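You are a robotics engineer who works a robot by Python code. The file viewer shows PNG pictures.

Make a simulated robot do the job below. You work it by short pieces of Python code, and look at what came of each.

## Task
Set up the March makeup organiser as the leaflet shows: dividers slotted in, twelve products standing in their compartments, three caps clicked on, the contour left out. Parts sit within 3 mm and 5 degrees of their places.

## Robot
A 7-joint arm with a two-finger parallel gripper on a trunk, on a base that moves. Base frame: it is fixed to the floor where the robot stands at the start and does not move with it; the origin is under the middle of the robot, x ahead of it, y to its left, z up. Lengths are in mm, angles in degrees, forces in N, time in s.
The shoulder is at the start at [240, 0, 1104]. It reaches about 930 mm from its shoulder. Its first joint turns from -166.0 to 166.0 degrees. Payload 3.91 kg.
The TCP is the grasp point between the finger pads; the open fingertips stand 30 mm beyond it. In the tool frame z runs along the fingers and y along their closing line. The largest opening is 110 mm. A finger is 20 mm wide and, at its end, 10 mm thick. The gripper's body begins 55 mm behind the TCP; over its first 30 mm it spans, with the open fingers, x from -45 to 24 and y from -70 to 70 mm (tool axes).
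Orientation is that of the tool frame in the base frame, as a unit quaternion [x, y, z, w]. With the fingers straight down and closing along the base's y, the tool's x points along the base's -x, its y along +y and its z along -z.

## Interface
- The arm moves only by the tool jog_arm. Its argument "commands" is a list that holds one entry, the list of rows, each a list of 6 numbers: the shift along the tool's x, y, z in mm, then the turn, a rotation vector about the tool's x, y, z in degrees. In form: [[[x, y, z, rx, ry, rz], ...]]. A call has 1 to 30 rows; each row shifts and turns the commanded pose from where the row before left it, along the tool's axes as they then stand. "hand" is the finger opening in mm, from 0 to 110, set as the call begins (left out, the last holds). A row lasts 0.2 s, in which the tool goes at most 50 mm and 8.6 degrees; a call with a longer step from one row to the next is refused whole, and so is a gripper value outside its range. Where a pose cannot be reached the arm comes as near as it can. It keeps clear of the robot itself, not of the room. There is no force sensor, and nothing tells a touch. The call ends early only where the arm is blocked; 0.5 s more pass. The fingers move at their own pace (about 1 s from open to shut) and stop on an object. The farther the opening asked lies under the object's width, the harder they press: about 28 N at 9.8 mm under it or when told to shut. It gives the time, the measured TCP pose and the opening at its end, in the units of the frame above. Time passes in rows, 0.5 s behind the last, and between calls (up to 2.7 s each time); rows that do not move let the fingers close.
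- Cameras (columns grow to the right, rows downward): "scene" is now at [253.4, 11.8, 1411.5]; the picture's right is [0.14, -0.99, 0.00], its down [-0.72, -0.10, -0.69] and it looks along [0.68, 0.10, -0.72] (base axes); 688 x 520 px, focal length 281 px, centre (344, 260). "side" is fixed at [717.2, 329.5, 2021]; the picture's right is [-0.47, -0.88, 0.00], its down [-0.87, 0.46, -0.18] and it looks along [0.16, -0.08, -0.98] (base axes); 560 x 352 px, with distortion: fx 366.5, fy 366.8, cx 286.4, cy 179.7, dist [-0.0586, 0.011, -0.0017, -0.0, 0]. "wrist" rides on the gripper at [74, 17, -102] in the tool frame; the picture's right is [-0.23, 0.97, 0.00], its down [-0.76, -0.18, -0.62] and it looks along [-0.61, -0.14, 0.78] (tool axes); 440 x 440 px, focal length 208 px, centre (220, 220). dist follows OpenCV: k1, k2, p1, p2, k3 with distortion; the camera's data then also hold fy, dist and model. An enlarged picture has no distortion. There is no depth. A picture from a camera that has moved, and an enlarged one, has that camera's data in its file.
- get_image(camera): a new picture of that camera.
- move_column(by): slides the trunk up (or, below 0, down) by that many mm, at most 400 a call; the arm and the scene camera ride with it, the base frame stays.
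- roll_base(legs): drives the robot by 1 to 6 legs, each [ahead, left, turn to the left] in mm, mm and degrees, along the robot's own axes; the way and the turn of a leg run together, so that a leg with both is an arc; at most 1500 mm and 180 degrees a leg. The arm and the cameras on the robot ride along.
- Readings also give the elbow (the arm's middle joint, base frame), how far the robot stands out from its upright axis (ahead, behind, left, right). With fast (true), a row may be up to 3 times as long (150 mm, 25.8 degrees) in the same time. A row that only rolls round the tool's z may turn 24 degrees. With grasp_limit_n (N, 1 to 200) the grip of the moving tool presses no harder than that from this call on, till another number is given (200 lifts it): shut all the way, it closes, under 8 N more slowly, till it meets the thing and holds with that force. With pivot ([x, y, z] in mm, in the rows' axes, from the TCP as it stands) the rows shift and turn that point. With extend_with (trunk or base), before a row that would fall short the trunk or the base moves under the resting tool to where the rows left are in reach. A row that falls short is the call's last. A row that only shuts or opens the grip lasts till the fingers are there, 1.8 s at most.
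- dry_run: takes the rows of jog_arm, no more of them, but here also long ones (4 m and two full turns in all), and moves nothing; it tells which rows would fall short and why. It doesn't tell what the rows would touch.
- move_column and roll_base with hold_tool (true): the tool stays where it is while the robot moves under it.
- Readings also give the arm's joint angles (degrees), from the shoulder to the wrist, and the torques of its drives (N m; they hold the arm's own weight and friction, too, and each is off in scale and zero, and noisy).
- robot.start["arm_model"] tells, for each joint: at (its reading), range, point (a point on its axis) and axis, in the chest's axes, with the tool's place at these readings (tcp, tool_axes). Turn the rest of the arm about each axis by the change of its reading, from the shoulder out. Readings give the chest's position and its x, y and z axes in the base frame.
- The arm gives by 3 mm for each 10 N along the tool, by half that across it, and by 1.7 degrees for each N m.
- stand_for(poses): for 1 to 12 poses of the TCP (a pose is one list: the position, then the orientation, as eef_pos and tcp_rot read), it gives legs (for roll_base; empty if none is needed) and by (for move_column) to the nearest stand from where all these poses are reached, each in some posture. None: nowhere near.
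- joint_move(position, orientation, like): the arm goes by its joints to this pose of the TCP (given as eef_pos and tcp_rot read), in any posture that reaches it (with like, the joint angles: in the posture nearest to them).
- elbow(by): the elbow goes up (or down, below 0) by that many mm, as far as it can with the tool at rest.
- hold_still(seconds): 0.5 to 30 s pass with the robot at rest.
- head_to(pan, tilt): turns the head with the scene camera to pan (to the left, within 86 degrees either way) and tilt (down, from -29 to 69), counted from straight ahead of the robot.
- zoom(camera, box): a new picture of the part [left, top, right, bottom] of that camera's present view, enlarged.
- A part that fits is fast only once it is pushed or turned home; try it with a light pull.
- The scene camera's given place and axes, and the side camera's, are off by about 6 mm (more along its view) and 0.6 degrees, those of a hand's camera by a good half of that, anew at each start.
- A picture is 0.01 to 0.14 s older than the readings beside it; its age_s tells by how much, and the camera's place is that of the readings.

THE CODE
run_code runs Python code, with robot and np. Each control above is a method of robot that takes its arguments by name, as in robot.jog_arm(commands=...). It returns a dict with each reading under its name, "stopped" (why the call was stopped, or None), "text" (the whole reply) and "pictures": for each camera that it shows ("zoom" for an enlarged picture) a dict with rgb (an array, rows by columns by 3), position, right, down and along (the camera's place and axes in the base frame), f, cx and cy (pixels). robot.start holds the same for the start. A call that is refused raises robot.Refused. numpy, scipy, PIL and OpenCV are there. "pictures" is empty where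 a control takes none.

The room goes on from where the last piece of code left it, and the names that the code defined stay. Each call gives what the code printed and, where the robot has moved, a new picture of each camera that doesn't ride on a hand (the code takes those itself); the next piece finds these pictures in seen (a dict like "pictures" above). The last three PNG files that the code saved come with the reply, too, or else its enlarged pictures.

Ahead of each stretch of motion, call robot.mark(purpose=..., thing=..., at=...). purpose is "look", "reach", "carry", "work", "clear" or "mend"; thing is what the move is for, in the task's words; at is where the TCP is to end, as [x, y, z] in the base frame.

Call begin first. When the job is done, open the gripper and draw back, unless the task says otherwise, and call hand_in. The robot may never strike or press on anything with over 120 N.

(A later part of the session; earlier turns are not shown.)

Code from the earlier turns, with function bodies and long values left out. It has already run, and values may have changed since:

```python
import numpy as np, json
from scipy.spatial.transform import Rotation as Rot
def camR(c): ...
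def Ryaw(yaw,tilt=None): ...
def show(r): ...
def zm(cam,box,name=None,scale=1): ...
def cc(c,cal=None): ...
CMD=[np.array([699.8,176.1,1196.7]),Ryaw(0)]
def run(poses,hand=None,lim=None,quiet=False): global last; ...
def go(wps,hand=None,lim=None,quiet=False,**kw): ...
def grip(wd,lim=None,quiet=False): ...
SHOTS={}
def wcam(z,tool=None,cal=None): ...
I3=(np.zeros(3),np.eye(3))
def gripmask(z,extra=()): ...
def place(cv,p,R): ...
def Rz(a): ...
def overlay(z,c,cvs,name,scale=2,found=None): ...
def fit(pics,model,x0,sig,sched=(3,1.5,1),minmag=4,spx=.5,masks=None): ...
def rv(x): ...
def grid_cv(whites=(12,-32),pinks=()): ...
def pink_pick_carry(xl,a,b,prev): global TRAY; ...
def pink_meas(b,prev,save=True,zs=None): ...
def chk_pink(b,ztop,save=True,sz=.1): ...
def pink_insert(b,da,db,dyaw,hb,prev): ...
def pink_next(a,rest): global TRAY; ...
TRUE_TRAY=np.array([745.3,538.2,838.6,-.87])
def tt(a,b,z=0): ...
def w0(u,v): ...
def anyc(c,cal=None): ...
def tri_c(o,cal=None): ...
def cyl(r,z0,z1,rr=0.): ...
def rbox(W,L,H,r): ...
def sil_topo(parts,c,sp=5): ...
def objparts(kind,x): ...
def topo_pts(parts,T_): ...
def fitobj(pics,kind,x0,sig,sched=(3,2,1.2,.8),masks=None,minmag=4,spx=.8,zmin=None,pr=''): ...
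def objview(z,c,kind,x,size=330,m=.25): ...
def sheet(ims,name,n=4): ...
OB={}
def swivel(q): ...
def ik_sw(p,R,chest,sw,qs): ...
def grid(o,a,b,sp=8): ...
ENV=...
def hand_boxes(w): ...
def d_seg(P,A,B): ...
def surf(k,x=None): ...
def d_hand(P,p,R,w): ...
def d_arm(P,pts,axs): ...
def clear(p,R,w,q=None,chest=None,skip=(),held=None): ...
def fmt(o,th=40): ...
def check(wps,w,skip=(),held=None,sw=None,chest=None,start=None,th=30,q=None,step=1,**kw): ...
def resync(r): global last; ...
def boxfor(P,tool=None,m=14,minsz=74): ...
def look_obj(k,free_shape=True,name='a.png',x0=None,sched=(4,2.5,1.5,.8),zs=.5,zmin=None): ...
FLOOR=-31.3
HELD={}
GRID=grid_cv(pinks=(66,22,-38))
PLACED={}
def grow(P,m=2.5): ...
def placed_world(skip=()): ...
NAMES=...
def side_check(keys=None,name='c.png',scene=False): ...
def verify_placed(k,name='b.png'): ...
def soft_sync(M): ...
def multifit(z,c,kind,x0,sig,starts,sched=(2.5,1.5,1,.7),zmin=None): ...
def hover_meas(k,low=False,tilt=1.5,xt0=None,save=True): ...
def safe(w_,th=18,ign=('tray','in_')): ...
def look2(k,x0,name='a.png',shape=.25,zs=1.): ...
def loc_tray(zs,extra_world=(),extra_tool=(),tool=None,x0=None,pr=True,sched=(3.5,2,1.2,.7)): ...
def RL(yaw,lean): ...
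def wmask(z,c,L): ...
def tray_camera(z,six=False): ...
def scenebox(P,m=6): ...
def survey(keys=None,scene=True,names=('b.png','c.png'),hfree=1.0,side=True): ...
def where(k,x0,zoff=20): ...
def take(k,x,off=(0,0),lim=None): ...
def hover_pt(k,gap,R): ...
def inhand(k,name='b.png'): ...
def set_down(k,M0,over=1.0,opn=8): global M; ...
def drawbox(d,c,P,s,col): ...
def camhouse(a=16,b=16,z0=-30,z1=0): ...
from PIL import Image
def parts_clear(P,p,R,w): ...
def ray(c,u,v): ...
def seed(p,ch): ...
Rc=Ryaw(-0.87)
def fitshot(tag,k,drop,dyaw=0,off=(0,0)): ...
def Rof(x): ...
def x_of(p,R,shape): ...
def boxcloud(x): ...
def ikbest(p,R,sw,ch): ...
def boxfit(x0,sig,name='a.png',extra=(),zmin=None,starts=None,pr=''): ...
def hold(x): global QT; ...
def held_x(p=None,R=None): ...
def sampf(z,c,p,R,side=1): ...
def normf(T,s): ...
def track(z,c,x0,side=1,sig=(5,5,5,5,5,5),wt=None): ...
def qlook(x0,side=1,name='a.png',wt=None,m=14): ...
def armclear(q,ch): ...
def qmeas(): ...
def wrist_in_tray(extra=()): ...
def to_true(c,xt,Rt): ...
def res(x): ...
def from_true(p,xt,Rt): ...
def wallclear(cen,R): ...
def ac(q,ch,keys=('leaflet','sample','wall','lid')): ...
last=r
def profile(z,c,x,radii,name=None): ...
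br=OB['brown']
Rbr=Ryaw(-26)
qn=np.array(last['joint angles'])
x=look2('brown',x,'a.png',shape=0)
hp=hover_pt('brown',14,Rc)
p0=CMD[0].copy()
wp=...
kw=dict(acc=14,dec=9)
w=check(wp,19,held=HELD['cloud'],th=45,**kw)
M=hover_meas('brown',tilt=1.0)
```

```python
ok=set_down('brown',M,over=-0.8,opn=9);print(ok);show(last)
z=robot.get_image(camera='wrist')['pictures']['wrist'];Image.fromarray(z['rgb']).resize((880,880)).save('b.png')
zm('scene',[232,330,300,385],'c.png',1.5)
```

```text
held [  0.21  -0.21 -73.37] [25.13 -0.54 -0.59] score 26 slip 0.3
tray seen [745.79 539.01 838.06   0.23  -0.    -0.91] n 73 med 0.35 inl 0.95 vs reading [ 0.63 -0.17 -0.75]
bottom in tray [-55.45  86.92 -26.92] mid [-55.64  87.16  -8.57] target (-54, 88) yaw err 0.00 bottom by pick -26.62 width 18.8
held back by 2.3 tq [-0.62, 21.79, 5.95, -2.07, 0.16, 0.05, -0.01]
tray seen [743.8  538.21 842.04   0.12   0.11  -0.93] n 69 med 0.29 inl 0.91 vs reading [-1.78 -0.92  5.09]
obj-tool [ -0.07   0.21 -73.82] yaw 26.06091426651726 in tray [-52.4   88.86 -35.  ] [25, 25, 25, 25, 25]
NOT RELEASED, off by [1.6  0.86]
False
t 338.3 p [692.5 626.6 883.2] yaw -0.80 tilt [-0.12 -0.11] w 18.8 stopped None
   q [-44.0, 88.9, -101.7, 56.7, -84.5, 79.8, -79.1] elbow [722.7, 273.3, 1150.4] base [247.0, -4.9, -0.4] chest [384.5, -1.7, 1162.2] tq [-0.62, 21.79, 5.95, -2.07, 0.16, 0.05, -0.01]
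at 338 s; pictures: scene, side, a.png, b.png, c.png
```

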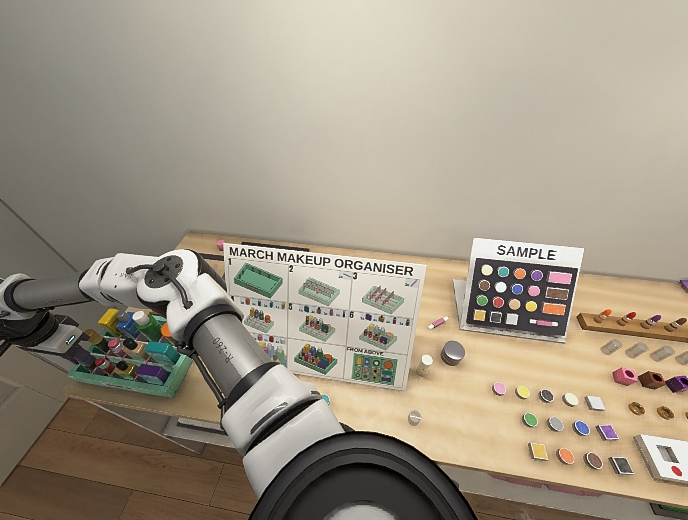

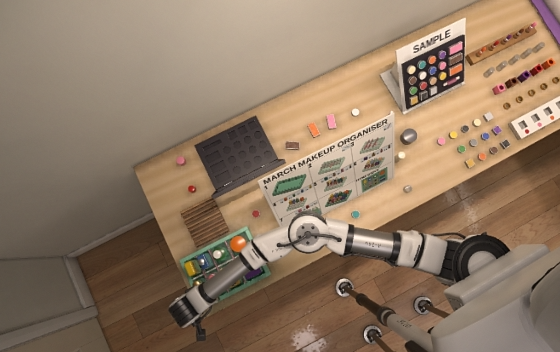

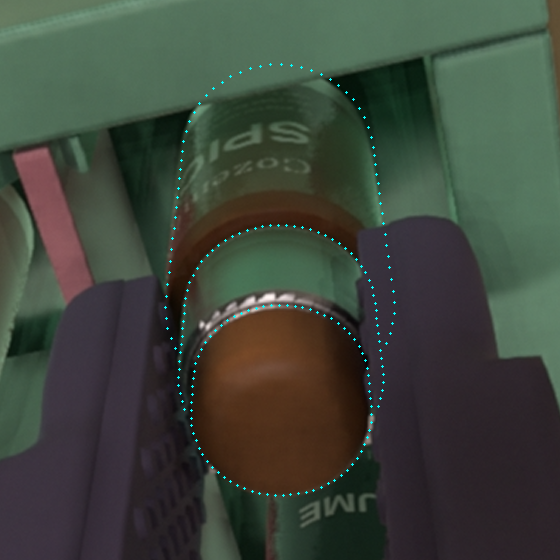

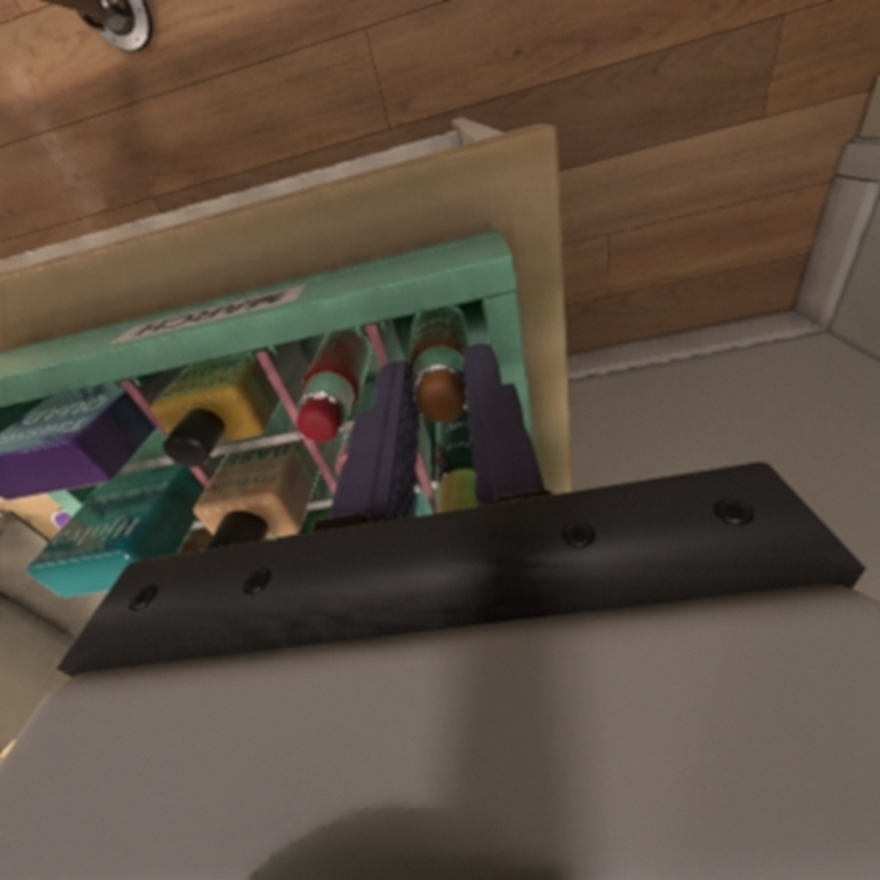

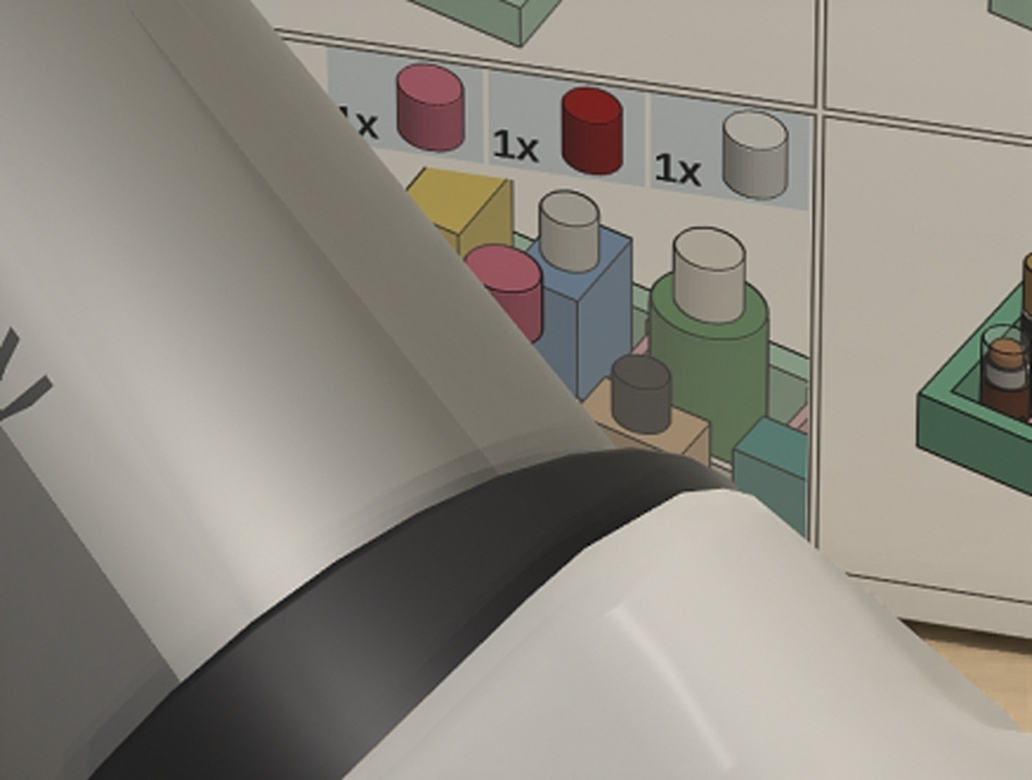

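```python
def loc_tray2(zs,extra_world=(),sched=(2,1.2,.7),dz=-.7):
    tool=zs[0]['cmd'];pics=[(z,wcam(z,tool)) for z in zs];ex=[(P-tool[0])@tool[1] for P in extra_world]
    c0=wcam(zs[0],I3);ex=[P for P in ex if ((P-c0['position'])@camR(c0))[:,2].min()>5]
    pm,Rm=zs[0]['meas'];e=-np.degrees(Rot.from_matrix(Rm@tool[1].T).as_rotvec());x0=np.r_[TRUE_TRAY[:3]-(pm-tool[0])*.8+[.6,-.2,dz],e[:2],TRUE_TRAY[3]+e[2]]
    m=lambda x,c:place(GRID,np.r_[x[:2],x0[2]],rv([x0[3],x0[4],0])@Rz(x0[5]))
    x,i=fit(pics,m,x0[:2],(3,3),sched,masks=[gripmask(z,ex) for z in zs]);print('tray2',x,'n',i['n'],'med %.2f inl %.2f'%(i['med'],i['inl']),'vs reading',x-x0[:2])
    x=np.r_[x,x0[2:]];return x,rv([x[3],x[4],0])@Rz(x[5])
k=[k for k in SHOTS if k.startswith('wh_')][-1];zs=SHOTS[k]
xt,Rt=loc_tray2(zs[:-1],placed_world());xo=CMD[0]+[-.07,.21,-74.5];print(Rt.T@(xo-xt[:3]))
overlay(zs[0],wcam(zs[0],CMD),[place(GRID,xt[:3],Rt)],'a.png',2.2)
E=zm('scene',scenebox(np.array([tt(a,b,z) for a in(-84,0) for b in(30,120) for z in(0,40)])));c=cc(E)
overlay(E,c,[place(GRID,TRUE_TRAY[:3],Rz(TRUE_TRAY[3]))]+[topo_pts(objparts('stick',PLACED[k]),sil_topo(objparts('stick',PLACED[k]),c))[0] for k in('brown','red')],'b.png',1.6)
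```

```text
tray2 [745.52 538.87] n 72 med 0.32 inl 0.92 vs reading [-0.66 -0.06]
[-54.13  88.17 -29.9 ]
at 338 s; pictures: a.png, b.png
```

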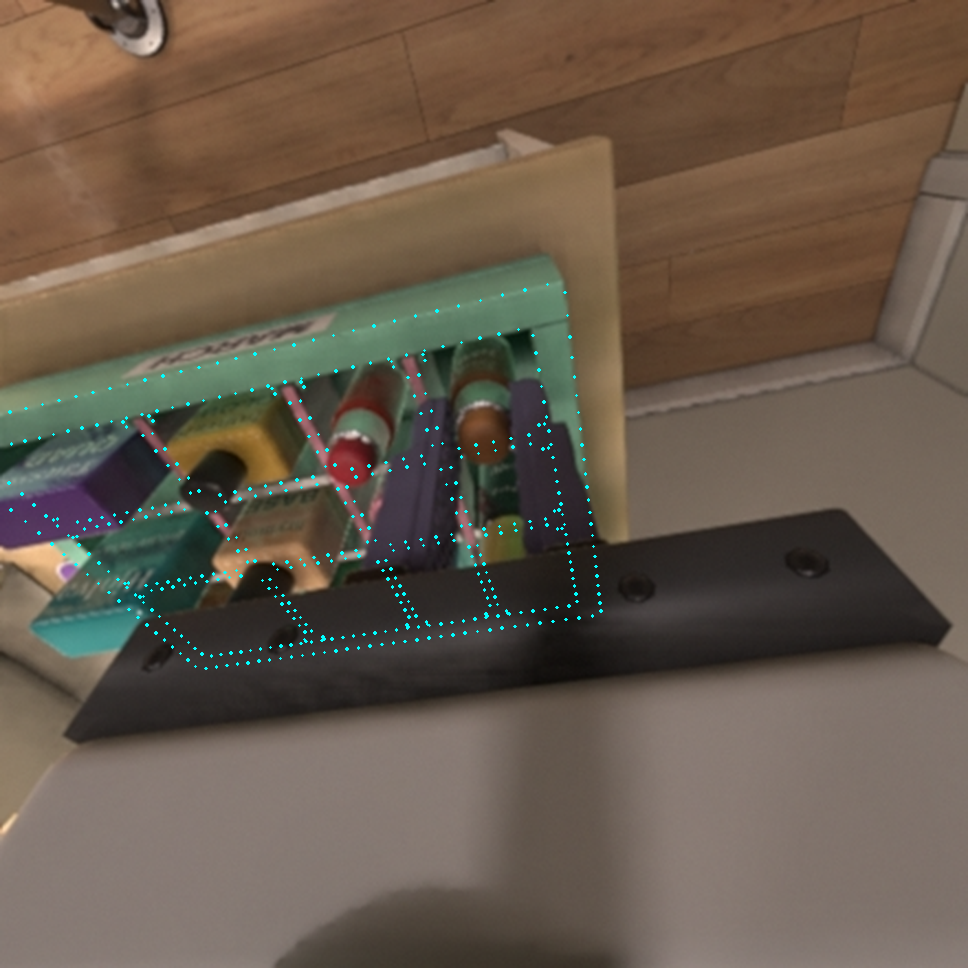

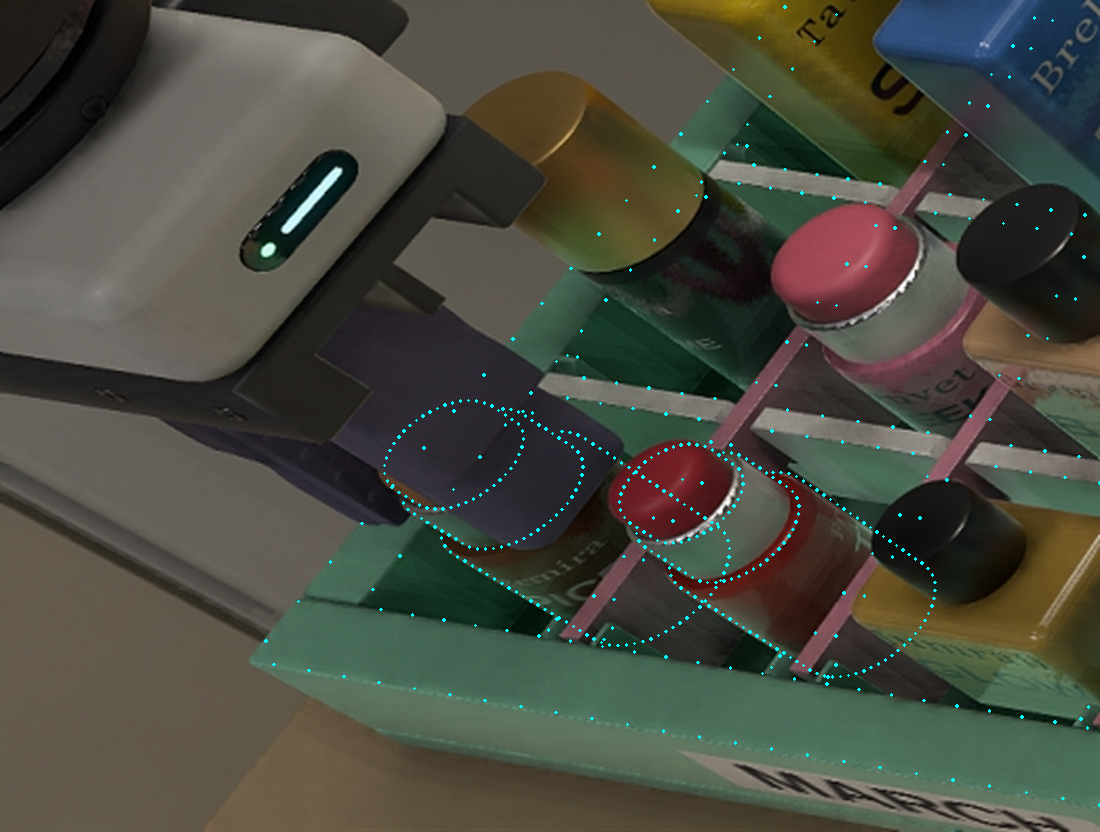

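```python
robot.mark(purpose='clear',thing=NAMES['brown'],at=[float(v) for v in (CMD[0]+[0,0,80]).round()])
grip(27.5,quiet=True)
PP={'pinkcap':([1129.9,515.8,838],-50),'redcap':([1025.6,524.5,838],-20),'clear':([686.3,-112.5,838],-50),'cheekP':(tt(-10,44,45),-90),'cheekP+':(tt(-10,44,45),89),'redP':(tt(-54,44,45),0),'redPh':(tt(-54,44,115),0),'brownP':(tt(-54,88,45),0)}
for bx,by in ((245,330),(245,370),(245,410),(230,440)):
    chh=np.array([bx+138,by+2,1162.]);print(bx,by)
    for k,(p_,yw) in PP.items():
        o=[]
        for sw in ((0,10,30) if 'cap' in k else (10,)):
            q=ikbest(p_,Ryaw(yw),sw,chh);o.append('X' if q is None else '%d: q1 %d q4 %d q7 %d %s'%(sw,q[0],q[3],q[6],ac(q,chh,('leaflet','wall','lid'))))
        print('   ',k,o,fmt(clear(p_,Ryaw(yw),40,skip=(k,'clearcap')),30) if 'P' not in k else '')
```

```text
245 330
    pinkcap ["0: q1 9 q4 49 q7 -88 {'leaflet': -19, 'wall': 7, 'lid': 46}", "10: q1 8 q4 49 q7 -88 {'leaflet': -4, 'wall': 7, 'lid': 57}", "30: q1 5 q4 49 q7 -91 {'leaflet': 30, 'wall': 7, 'lid': 78}"] {'hand-wall': 5}
    redcap ["0: q1 22 q4 82 q7 -98 {'leaflet': -36, 'wall': 111, 'lid': 37}", "10: q1 20 q4 82 q7 -98 {'leaflet': -12, 'wall': 111, 'lid': 46}", "30: q1 15 q4 82 q7 -100 {'leaflet': 35, 'wall': 110, 'lid': 59}"] {}
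    clear ["10: q1 115 q4 103 q7 -141 {'leaflet': 119, 'wall': 453, 'lid': 357}"] {'hand-leaflet': 26}
    cheekP ["10: q1 19 q4 130 q7 21 {'leaflet': 54, 'wall': 284, 'lid': 148}"] 
    cheekP+ ["10: q1 19 q4 130 q7 -157 {'leaflet': 54, 'wall': 284, 'lid': 148}"] 
    redP ["10: q1 16 q4 136 q7 -59 {'leaflet': 53, 'wall': 280, 'lid': 148}"] 
    redPh ["10: q1 18 q4 137 q7 -61 {'leaflet': 89, 'wall': 286, 'lid': 184}"] 
    brownP ["10: q1 8 q4 129 q7 -58 {'leaflet': 50, 'wall': 275, 'lid': 144}"] 
245 370
    pinkcap ["0: q1 14 q4 54 q7 -90 {'leaflet': -15, 'wall': 7, 'lid': 45}", "10: q1 14 q4 54 q7 -90 {'leaflet': 1, 'wall': 7, 'lid': 58}", "30: q1 10 q4 54 q7 -92 {'leaflet': 37, 'wall': 6, 'lid': 81}"] {'hand-wall': 5}
    redcap ["0: q1 27 q4 85 q7 -100 {'leaflet': -30, 'wall': 110, 'lid': 36}", "10: q1 26 q4 85 q7 -100 {'leaflet': -9, 'wall': 110, 'lid': 46}", "30: q1 21 q4 85 q7 -102 {'leaflet': 39, 'wall': 110, 'lid': 60}"] {}
    clear ["10: q1 113 q4 94 q7 -148 {'leaflet': 115, 'wall': 449, 'lid': 359}"] {'hand-leaflet': 26}
    cheekP ["10: q1 26 q4 135 q7 19 {'leaflet': 62, 'wall': 298, 'lid': 155}"] 
    cheekP+ ["10: q1 26 q4 135 q7 -159 {'leaflet': 62, 'wall': 298, 'lid': 155}"] 
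    redP ["10: q1 23 q4 141 q7 -61 {'leaflet': 60, 'wall': 292, 'lid': 153}"] 
    redPh ["10: q1 25 q4 142 q7 -63 {'leaflet': 96, 'wall': 299, 'lid': 190}"] 
    brownP ["10: q1 15 q4 135 q7 -59 {'leaflet': 53, 'wall': 280, 'lid': 147}"] 
245 410
    pinkcap ["0: q1 19 q4 57 q7 -91 {'leaflet': -7, 'wall': 6, 'lid': 44}", "10: q1 19 q4 57 q7 -91 {'leaflet': 7, 'wall': 6, 'lid': 58}", "30: q1 15 q4 57 q7 -94 {'leaflet': 45, 'wall': 6, 'lid': 83}"] {'hand-wall': 5}
    redcap ["0: q1 32 q4 88 q7 -103 {'leaflet': -21, 'wall': 110, 'lid': 35}", "10: q1 31 q4 88 q7 -103 {'leaflet': -4, 'wall': 110, 'lid': 45}", "30: q1 26 q4 88 q7 -104 {'leaflet': 43, 'wall': 109, 'lid': 60}"] {}
    clear ["10: q1 111 q4 85 q7 -154 {'leaflet': 112, 'wall': 445, 'lid': 362}"] {'hand-leaflet': 26}
    cheekP ["10: q1 34 q4 139 q7 16 {'leaflet': 75, 'wall': 318, 'lid': 166}"] 
    cheekP+ ["10: q1 34 q4 139 q7 -162 {'leaflet': 75, 'wall': 318, 'lid': 166}"] 
    redP ["10: q1 31 q4 145 q7 -65 {'leaflet': 71, 'wall': 311, 'lid': 163}"] 
    redPh ["10: q1 34 q4 147 q7 -67 {'leaflet': 107, 'wall': 320, 'lid': 200}"] 
    brownP ["10: q1 22 q4 140 q7 -61 {'leaflet': 59, 'wall': 291, 'lid': 153}"] 
230 440
    pinkcap ["0: q1 20 q4 52 q7 -96 {'leaflet': 16, 'wall': 8, 'lid': 43}", "10: q1 19 q4 52 q7 -96 {'leaflet': 25, 'wall': 8, 'lid': 55}", "30: q1 16 q4 52 q7 -99 {'leaflet': 54, 'wall': 9, 'lid': 78}"] {'hand-wall': 5}
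    redcap ["0: q1 35 q4 85 q7 -108 {'leaflet': -5, 'wall': 109, 'lid': 34}", "10: q1 33 q4 85 q7 -107 {'leaflet': 7, 'wall': 109, 'lid': 43}", "30: q1 28 q4 85 q7 -109 {'leaflet': 49, 'wall': 109, 'lid': 58}"] {}
    clear ["10: q1 106 q4 76 q7 -159 {'leaflet': 110, 'wall': 443, 'lid': 363}"] {'hand-leaflet': 26}
    cheekP ["10: q1 40 q4 140 q7 10 {'leaflet': 101, 'wall': 355, 'lid': 185}"] 
    cheekP+ ["10: q1 40 q4 140 q7 -168 {'leaflet': 101, 'wall': 355, 'lid': 185}"] 
    redP ["10: q1 38 q4 146 q7 -71 {'leaflet': 97, 'wall': 349, 'lid': 184}"] 
    redPh ["10: q1 41 q4 148 q7 -73 {'leaflet': 132, 'wall': 360, 'lid': 221}"] 
    brownP ["10: q1 29 q4 142 q7 -66 {'leaflet': 78, 'wall': 321, 'lid': 168}"]
at 339 s; pictures: scene, side
```

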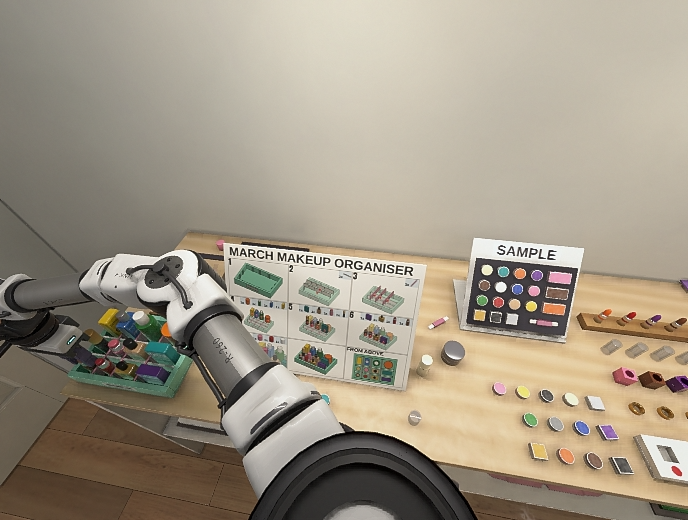

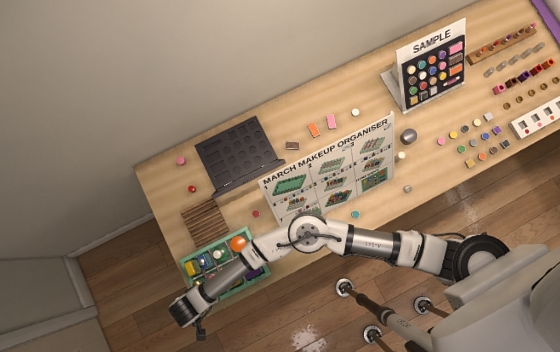

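```python
p0=CMD[0].copy()
wp=[(p0+[0,0,80],Rc,35),([800,585,1040],Ryaw(-4))]
w=check(wp,27.5,skip=('in_brown',),th=45)
q=np.array(last['joint angles'])
for by in (0,100,200,300,375):
    chh=np.array([243+138,by+2,1162.]);q,e=ik_sw(np.array([800,585,1040.]),Ryaw(-4),chh,5,q);print(by,q.round(),round(e,1),ac(q,chh))
go(wp,acc=14,dec=12,quiet=True)
robot.mark(purpose='reach',thing=NAMES['pinkcap'],at=[1128.,516.,838.])
d=Rz(-last['robot x, y, heading'][2])[:2,:2]@(np.array([238,375])-last['robot x, y, heading'][:2])
r=robot.roll_base(legs=[[float(d[0]),float(d[1]),0.]],hold_tool=True);print(r['stopped']);resync(r)
```

```text
8 rows; sw 10 ikerr 0.0 qmin [ -44.   90. -101.   55.  -84.   80.  -87.] qmax [-34. 101. -95.  59. -78.  92. -79.] {'hand-in_red': 12, 'hand-tray': 22, 'hand-in_masc': 25, 'hand-in_cheek': 28}
0 [-33.  99. -91.  56. -82.  94. -87.] 0.0 {'leaflet': 128, 'sample': 534, 'wall': 350, 'lid': 217}
100 [-14.  99. -88.  83. -81.  93. -78.] 0.0 {'leaflet': 101, 'sample': 508, 'wall': 301, 'lid': 195}
200 [  2. 100. -86. 103. -80.  92. -75.] 0.0 {'leaflet': 96, 'sample': 502, 'wall': 281, 'lid': 191}
300 [ 18. 100. -83. 117. -78.  92. -76.] 0.0 {'leaflet': 102, 'sample': 506, 'wall': 289, 'lid': 196}
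375 [ 31. 100. -81. 126. -77.  91. -80.] 0.0 {'leaflet': 114, 'sample': 517, 'wall': 316, 'lid': 208}
None
t 349.3 p [ 797.1  585.2 1040. ] yaw -3.55 tilt [ 0.23 -0.12] w 27.4 stopped None
   q [31.9, 104.5, -83.8, 125.2, -74.7, 86.5, -82.5] elbow [785.5, 224.8, 1256.4] base [230.9, 377.7, 0.2] chest [371.4, 375.6, 1163.6] tq [-0.01, 12.79, 7.26, -2.57, 0.07, -0.04, 0.01]
   resync [ 796.93  585.05 1039.89] -3.5712492485040075 cam-eef [-0.57 -0.49 -0.38]
at 349 s; pictures: scene, side
```

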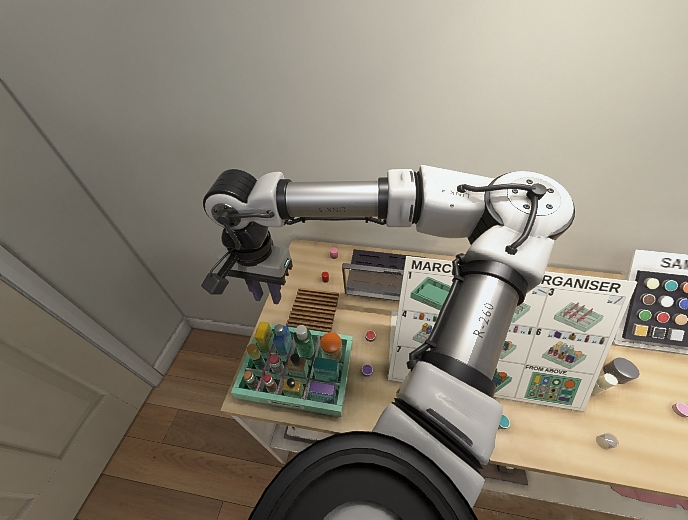

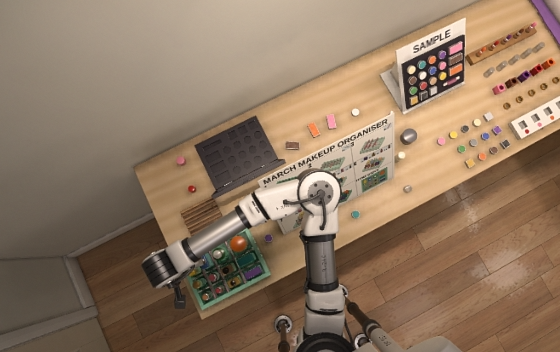

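```python
pc=OB['pinkcap'];Rpc=RL(-10,5)
def capTCP(xy,R,h=8.,z0=799.7):
    # pad middle (10 mm up from the tips) on the cap's axis, fingertips h above the cap's rim
    return np.r_[xy[:2],z0+h+10]-20*R[:,2]
pg=capTCP(pc,Rpc);print(pg)
wp=[([1050,535,1030],RL(-9,4),70),(pg+[-4,0,125],Rpc)];kw=dict(acc=16,dec=10)
w=check(wp,40,th=50,**kw);w=check(wp,40,th=50,sw=0,**kw);assert safe(w,20)
go(wp,hand=40,**kw)
qn=np.array(last['joint angles']);print('sw',swivel(qn),ac(qn,np.array(last['chest position'])))
x=look2('pinkcap',pc,'a.png',shape=.15)
s=survey()
```

```text
[1128.17  516.06  837.62]
12 rows; sw 10 ikerr 0.0 qmin [  18.   96.  -99.   63.  -85.   82. -126.] qmax [ 32. 104. -84. 124. -75.  87. -84.] {'arm-wall': 28, 'hand-wall': 29}
12 rows; sw 0 ikerr 0.0 qmin [  19.   90.  -90.   63.  -94.   87. -126.] qmax [ 31.  95. -80. 124. -80.  95. -82.] {'arm-wall': 28, 'hand-wall': 29, 'arm-leaflet': 48}
t 352.0 p [1124.1  514.5  964. ] yaw -10.22 tilt [-0.89 -4.86] w 39.8 stopped None
   q [19.1, 94.3, -96.2, 63.4, -87.3, 83.6, -125.4] elbow [821.2, 293.0, 1185.6] base [230.9, 377.8, 0.2] chest [371.4, 375.8, 1163.6] tq [-0.62, 22.37, 7.03, -1.39, -0.07, -0.17, -0.01]
   meas-cmd [-0.07 -1.56  1.38] [-0.01  0.05 -0.22]
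sw 7.56253508368246 {'leaflet': 65, 'sample': 548, 'wall': 29, 'lid': 145}
pinkcap [1132.    516.24  798.33    0.      0.      0.     26.63   26.9 ] score [62, 62, 62, 62, 62] obj-tool [   7.83    0.17 -164.29]
side tray [745.39 538.61 838.6   -0.92] 370 0.28
scene tray [744.76 537.54 840.15  -0.89] 214 0.32
   orange  off by (1.0, -0.2, 0.2) mm, 0.0 deg [54, 55, 54, 52, 55]
   green   off by (-0.8, -1.5, 0.5) mm, 0.0 deg [79, 33, 77, 29, 77]
   blue    off by (1.1, 0.7, 0.8) mm, -0.0 deg [63, 58, 47, 57, 60]
   sun     off by (-0.6, -0.2, -0.4) mm, 1.2 deg [42, 27, 42, 39, 42]
   teal    off by (-0.0, 0.2, 0.2) mm, 0.4 deg [49, 38, 43, 33, 39]
   base    off by (-1.3, 0.5, 0.1) mm, -0.6 deg [54, 34, 63, 33, 22]
   cheek   off by (-0.5, 0.2, 0.1) mm, 0.0 deg [51, 25, 46, 50, 32]
   masc    off by (1.2, 0.1, 0.3) mm, 0.0 deg [38, 39, 8, 35, 39]
   quad    off by (0.5, -2.0, 1.1) mm, -0.1 deg [32, 33, 34, 26, 37]
   glow    off by (-0.1, 0.8, 0.8) mm, 0.1 deg [65, 63, 66, 62, 65]
   red     off by (0.3, 0.6, 0.5) mm, 0.0 deg [46, 42, 23, 47, 28]
   brown   off by (0.2, -0.1, 0.2) mm, 0.0 deg [50, 20, 22, 43, 45]
at 352 s; pictures: scene, side, a.png, b.png, c.png
```

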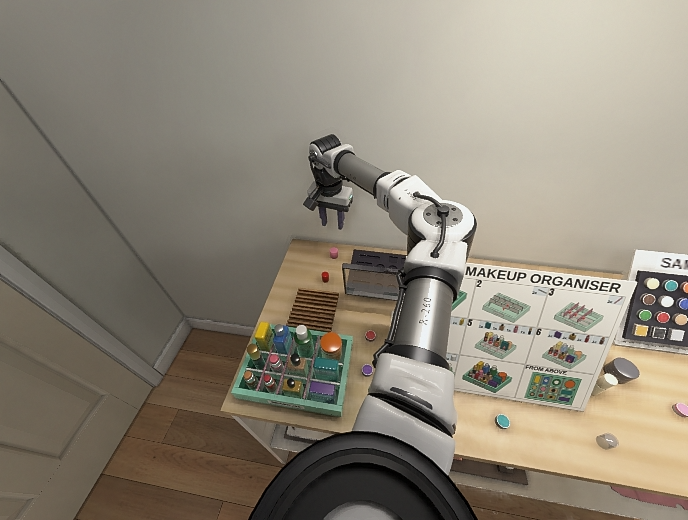

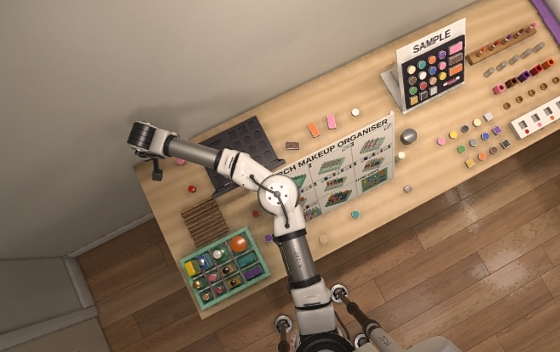

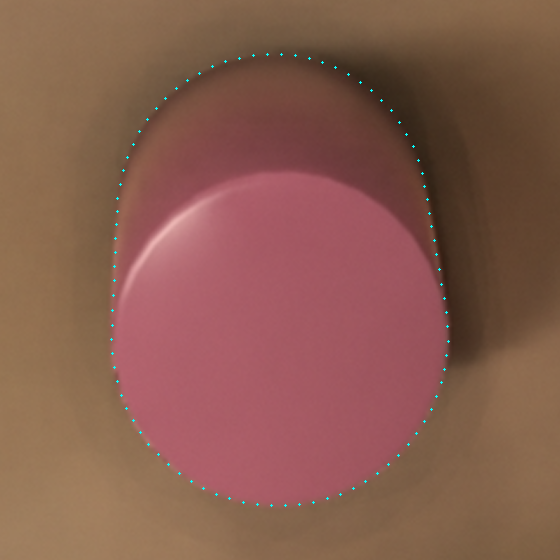

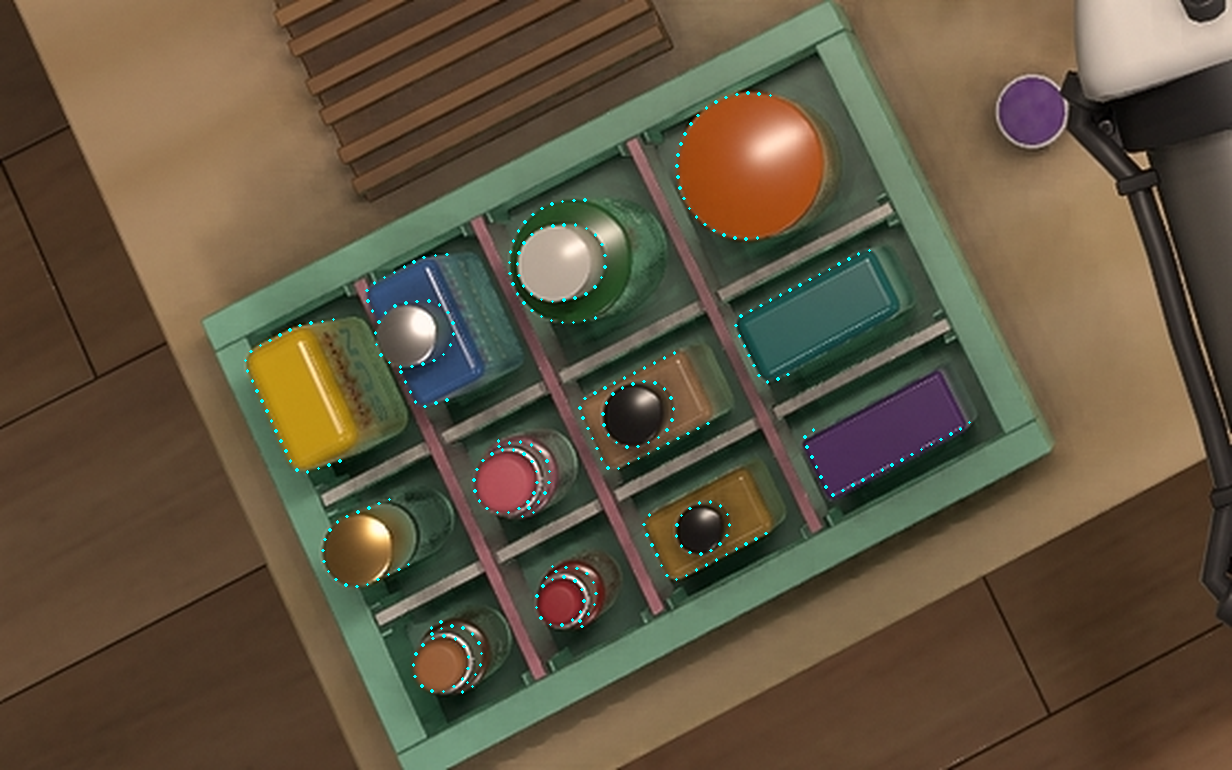

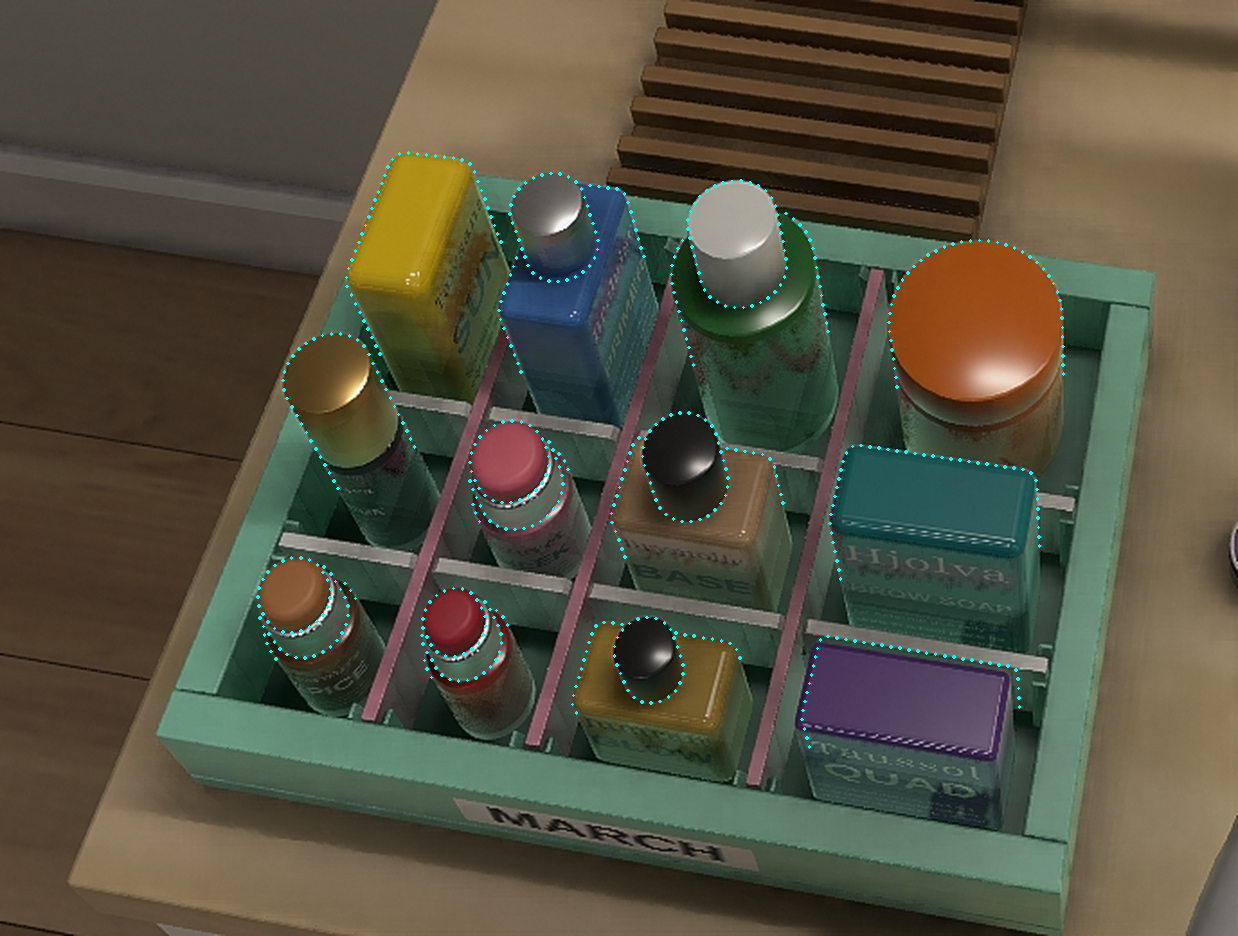

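```python
OB['pinkcap'][6:]=x[6:]
r=robot.elbow(by=85);last=r;qn=np.array(last['joint angles']);print('sw',swivel(qn),np.array(r['eef_pos'])-CMD[0])
x=look2('pinkcap',x,None,shape=0)
pg=capTCP(x[:2]+[-.7,0],Rpc,z0=798.8)
wp=[(pg+[-1.5,0,50],Rpc,15),(pg,Rpc)];kw=dict(v=35,acc=14,dec=7)
w=check(wp,40,skip=('pinkcap',),th=60,**kw);w=check(wp,40,skip=('pinkcap',),th=60,sw=swivel(qn)-10,**kw);assert safe(w,15)
go(wp,**kw)
qn=np.array(last['joint angles']);print('sw',swivel(qn),ac(qn,np.array(last['chest position'])))
x=look2('pinkcap',x,'a.png',shape=.1);print(capTCP(x,Rpc,z0=x[2])-CMD[0])
z=robot.get_image(camera='wrist')['pictures']['wrist'];Image.fromarray(z['rgb']).resize((880,880)).save('b.png')
```

```text
sw 41.82170435218883 [-1.47 -0.56  2.38]
pinkcap [1130.98  516.39  798.05    0.      0.      0.     26.63   26.9 ] score [64, 64, 64, 64, 64] obj-tool [   6.8     0.33 -164.58]
8 rows; sw 42 ikerr 0.0 qmin [   8.   99. -132.   57.  -61.   58. -131.] qmax [  12.  110. -127.   63.  -57.   66. -131.] {'arm-wall': 25, 'hand-wall': 25}
8 rows; sw 32 ikerr 0.0 qmin [  11.   95. -123.   57.  -70.   63. -129.] qmax [  15.  106. -118.   63.  -66.   71. -128.] {'arm-wall': 24, 'hand-wall': 25, 'arm-leaflet': 42}
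t 355.3 p [1126.2  517.   836.9] yaw -10.11 tilt [-0.89 -4.86] w 39.8 stopped None
   q [11.2, 96.5, -125.3, 58.1, -68.2, 61.4, -128.8] elbow [833.2, 332.3, 1179.6] base [231.0, 377.8, 0.2] chest [369.8, 374.7, 1160.8] tq [-0.44, 22.63, 5.29, -4.32, -0.02, -0.15, 0.0]
   meas-cmd [-2.36  0.3   0.18] [-0.01  0.05 -0.11]
sw 34.51764106880502 {'leaflet': 45, 'sample': 580, 'wall': 29, 'lid': 82}
pinkcap [1131.73  515.36  799.75    0.      0.      0.     26.64   26.68] score [58, 58, 58, 57, 57] obj-tool [  3.18  -1.34 -36.97]
[ 1.46 -1.03  0.95]
at 355 s; pictures: scene, side, a.png, b.png
```

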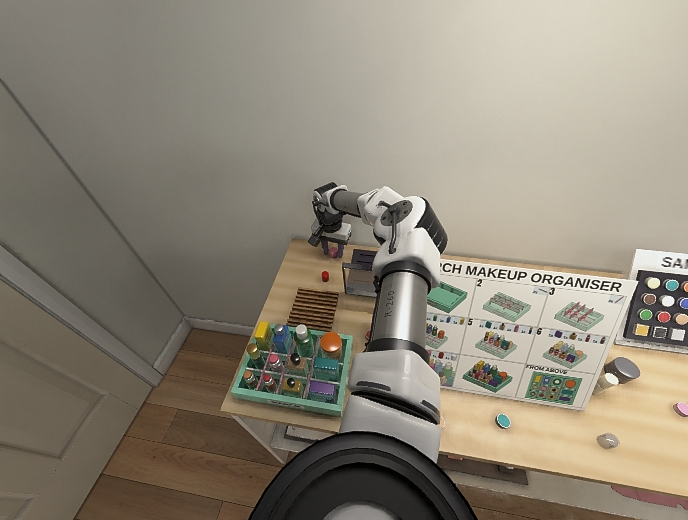

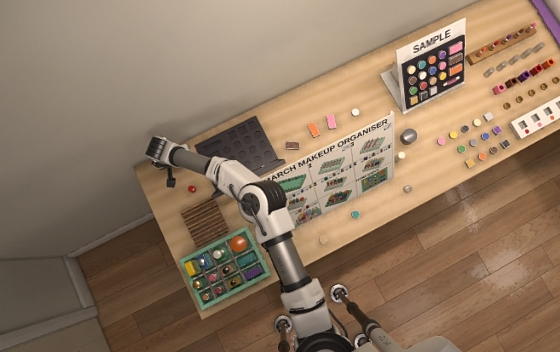

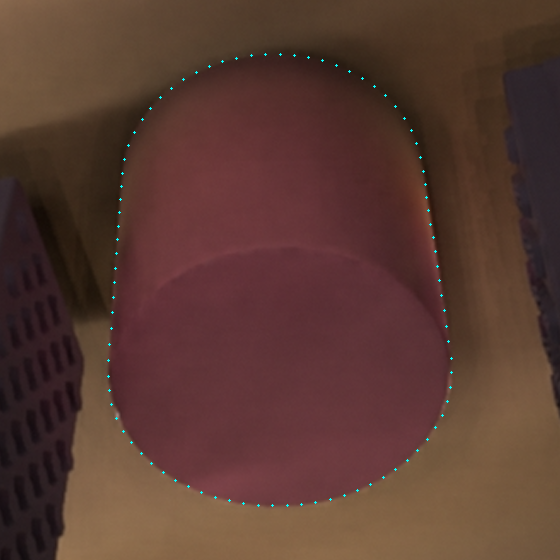

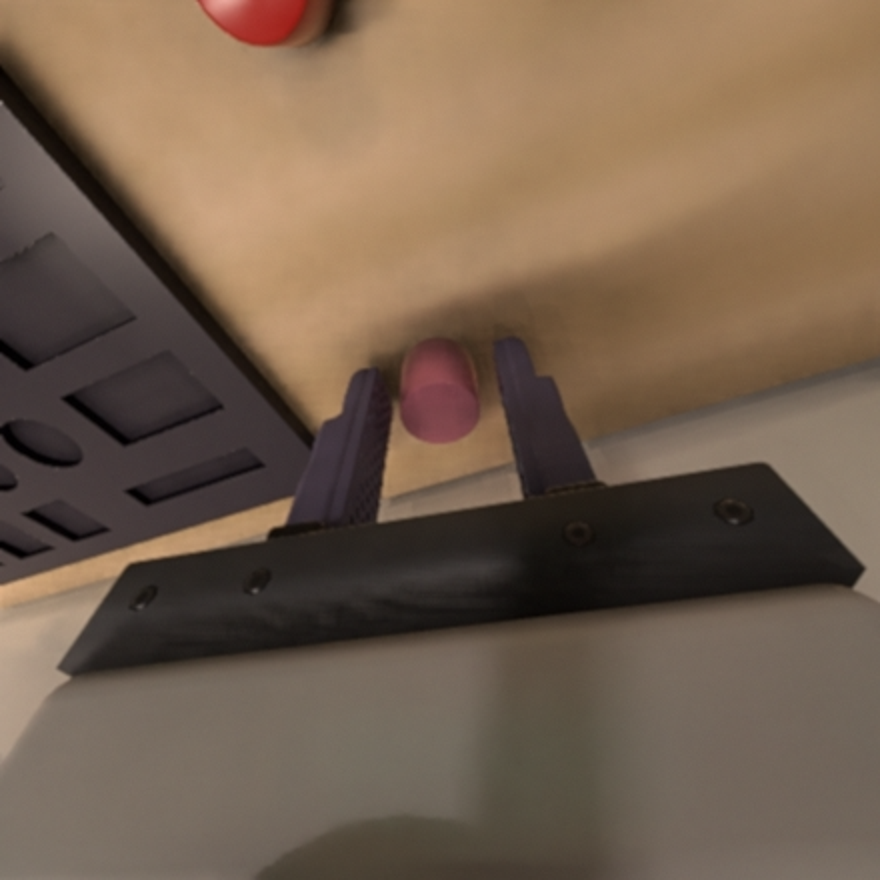

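```python
OB['pinkcap'][6:]=[26.64,26.9]
def takecap(k,x):
    p=capTCP(x,CMD[1],z0=x[2]);p[2]=CMD[0][2]+np.clip(p[2]-CMD[0][2],-2,1)
    if np.linalg.norm(p-CMD[0])>.8: run([(p,CMD[1].copy())],quiet=True)
    grip(0,quiet=True);show(last);y=look2(k,x,'a.png',shape=0,zs=.7)
    HELD.clear();HELD.update(k=k,off=CMD[1].T@(y[:3]-CMD[0]),axis=CMD[1].T@np.array([0,0,1.]),cloud=(surf(k,y)-CMD[0])@CMD[1],w=last['gripper_width'],zread=last['eef_pos'][2]-799.7)
    ENV.pop(k,None);print({a:b for a,b in HELD.items() if a!='cloud'},'drop by camera %.2f'%(CMD[0][2]-y[2]))
x[6:]=OB['pinkcap'][6:]
takecap('pinkcap',x)
for k in s: PLACED[k][:2]=s[k][:2];ENV['in_'+k]=surf(k,PLACED[k])
Rk=RL(-90.87,5)
def over(k,h,R): return np.r_[PLACED[k][:2],TRUE_TRAY[2]+FLOOR+h]-R@HELD['off']
hp=over('cheek',61.3+12,Rk);p0=CMD[0].copy()
wp=[(p0+[-12,3,130],Rpc,70),([900,560,1020],RL(-55,5),70),([hp[0]+3,hp[1],1000],Rk,45),(hp,Rk)];kw=dict(acc=14,dec=8)
w=check(wp,27,held=HELD['cloud'],th=45,**kw);w=check(wp,27,held=HELD['cloud'],th=45,sw=15,**kw)
print(fmt(clear(over('cheek',38.3,Rk),Rk,27),25),fmt(clear(over('cheek',38.3,Rk),Rk,33),25))
```

```text
t 356.9 p [1127.8  515.7  837.7] yaw -10.10 tilt [-0.79 -4.99] w 26.1 stopped None
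   q [11.2, 96.4, -125.1, 57.5, -68.0, 61.7, -129.3] elbow [833.0, 337.4, 1178.6] base [231.0, 377.8, 0.2] chest [369.9, 374.7, 1160.8] tq [-0.38, 23.05, 4.98, -4.43, -0.05, -0.16, -0.05]
pinkcap [1131.5   515.43  799.15    0.      0.      0.     26.64   26.9 ] score [24, 24, 24, 24, 24] obj-tool [  1.48  -0.23 -38.52]
{'k': 'pinkcap', 'off': array([ 1.87,  0.03, 38.51]), 'axis': array([-0.09,  0.  , -1.  ]), 'w': 26.1, 'zread': 38.0} drop by camera 38.52
19 rows; sw 34 ikerr 0.0 qmin [  11.   97. -125.   57.  -80.   61. -130.] qmax [ 28. 124. -99. 133. -65.  70.  16.] {'held-in_cheek': 12, 'hand-in_blue': 14, 'held-in_masc': 19, 'held-in_blue': 20, 'hand-in_cheek': 21, 'held-in_base': 22, 'arm-wall': 24, 'hand-wall': 24, 'hand-in_red': 24, 'hand-in_masc': 25, 'hand-in_sun': 25, 'held-in_red': 26, 'hand-in_base': 31, 'hand-in_green': 32, 'held-in_sun': 33, 'hand-in_brown': 37, 'held-in_brown': 42, 'held-tray': 42, 'held-in_green': 43, 'hand-in_glow': 43}
19 rows; sw 15 ikerr 0.0 qmin [  15.   89. -108.   57.  -88.   71. -128.] qmax [ 31. 107. -90. 133. -77.  86.  18.] {'held-in_cheek': 12, 'arm-leaflet': 14, 'hand-in_blue': 14, 'held-in_masc': 19, 'held-in_blue': 20, 'hand-in_cheek': 21, 'held-in_base': 22, 'arm-wall': 23, 'hand-wall': 24, 'hand-in_red': 24, 'hand-in_masc': 25, 'hand-in_sun': 25, 'held-in_red': 26, 'hand-in_base': 31, 'hand-in_green': 32, 'held-in_sun': 33, 'hand-in_brown': 37, 'held-in_brown': 42, 'held-tray': 42, 'held-in_green': 43, 'hand-in_glow': 43}
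{'hand-in_cheek': 2, 'hand-in_blue': 5, 'hand-in_red': 10, 'hand-tray': 15, 'hand-in_sun': 20, 'hand-in_base': 21, 'hand-in_masc': 22, 'hand-in_glow': 24} {'hand-in_blue': 3, 'hand-in_cheek': 5, 'hand-in_red': 7, 'hand-tray': 15, 'hand-in_sun': 20, 'hand-in_base': 22, 'hand-in_glow': 22, 'hand-in_masc': 23}
at 357 s; pictures: scene, side, a.png
```

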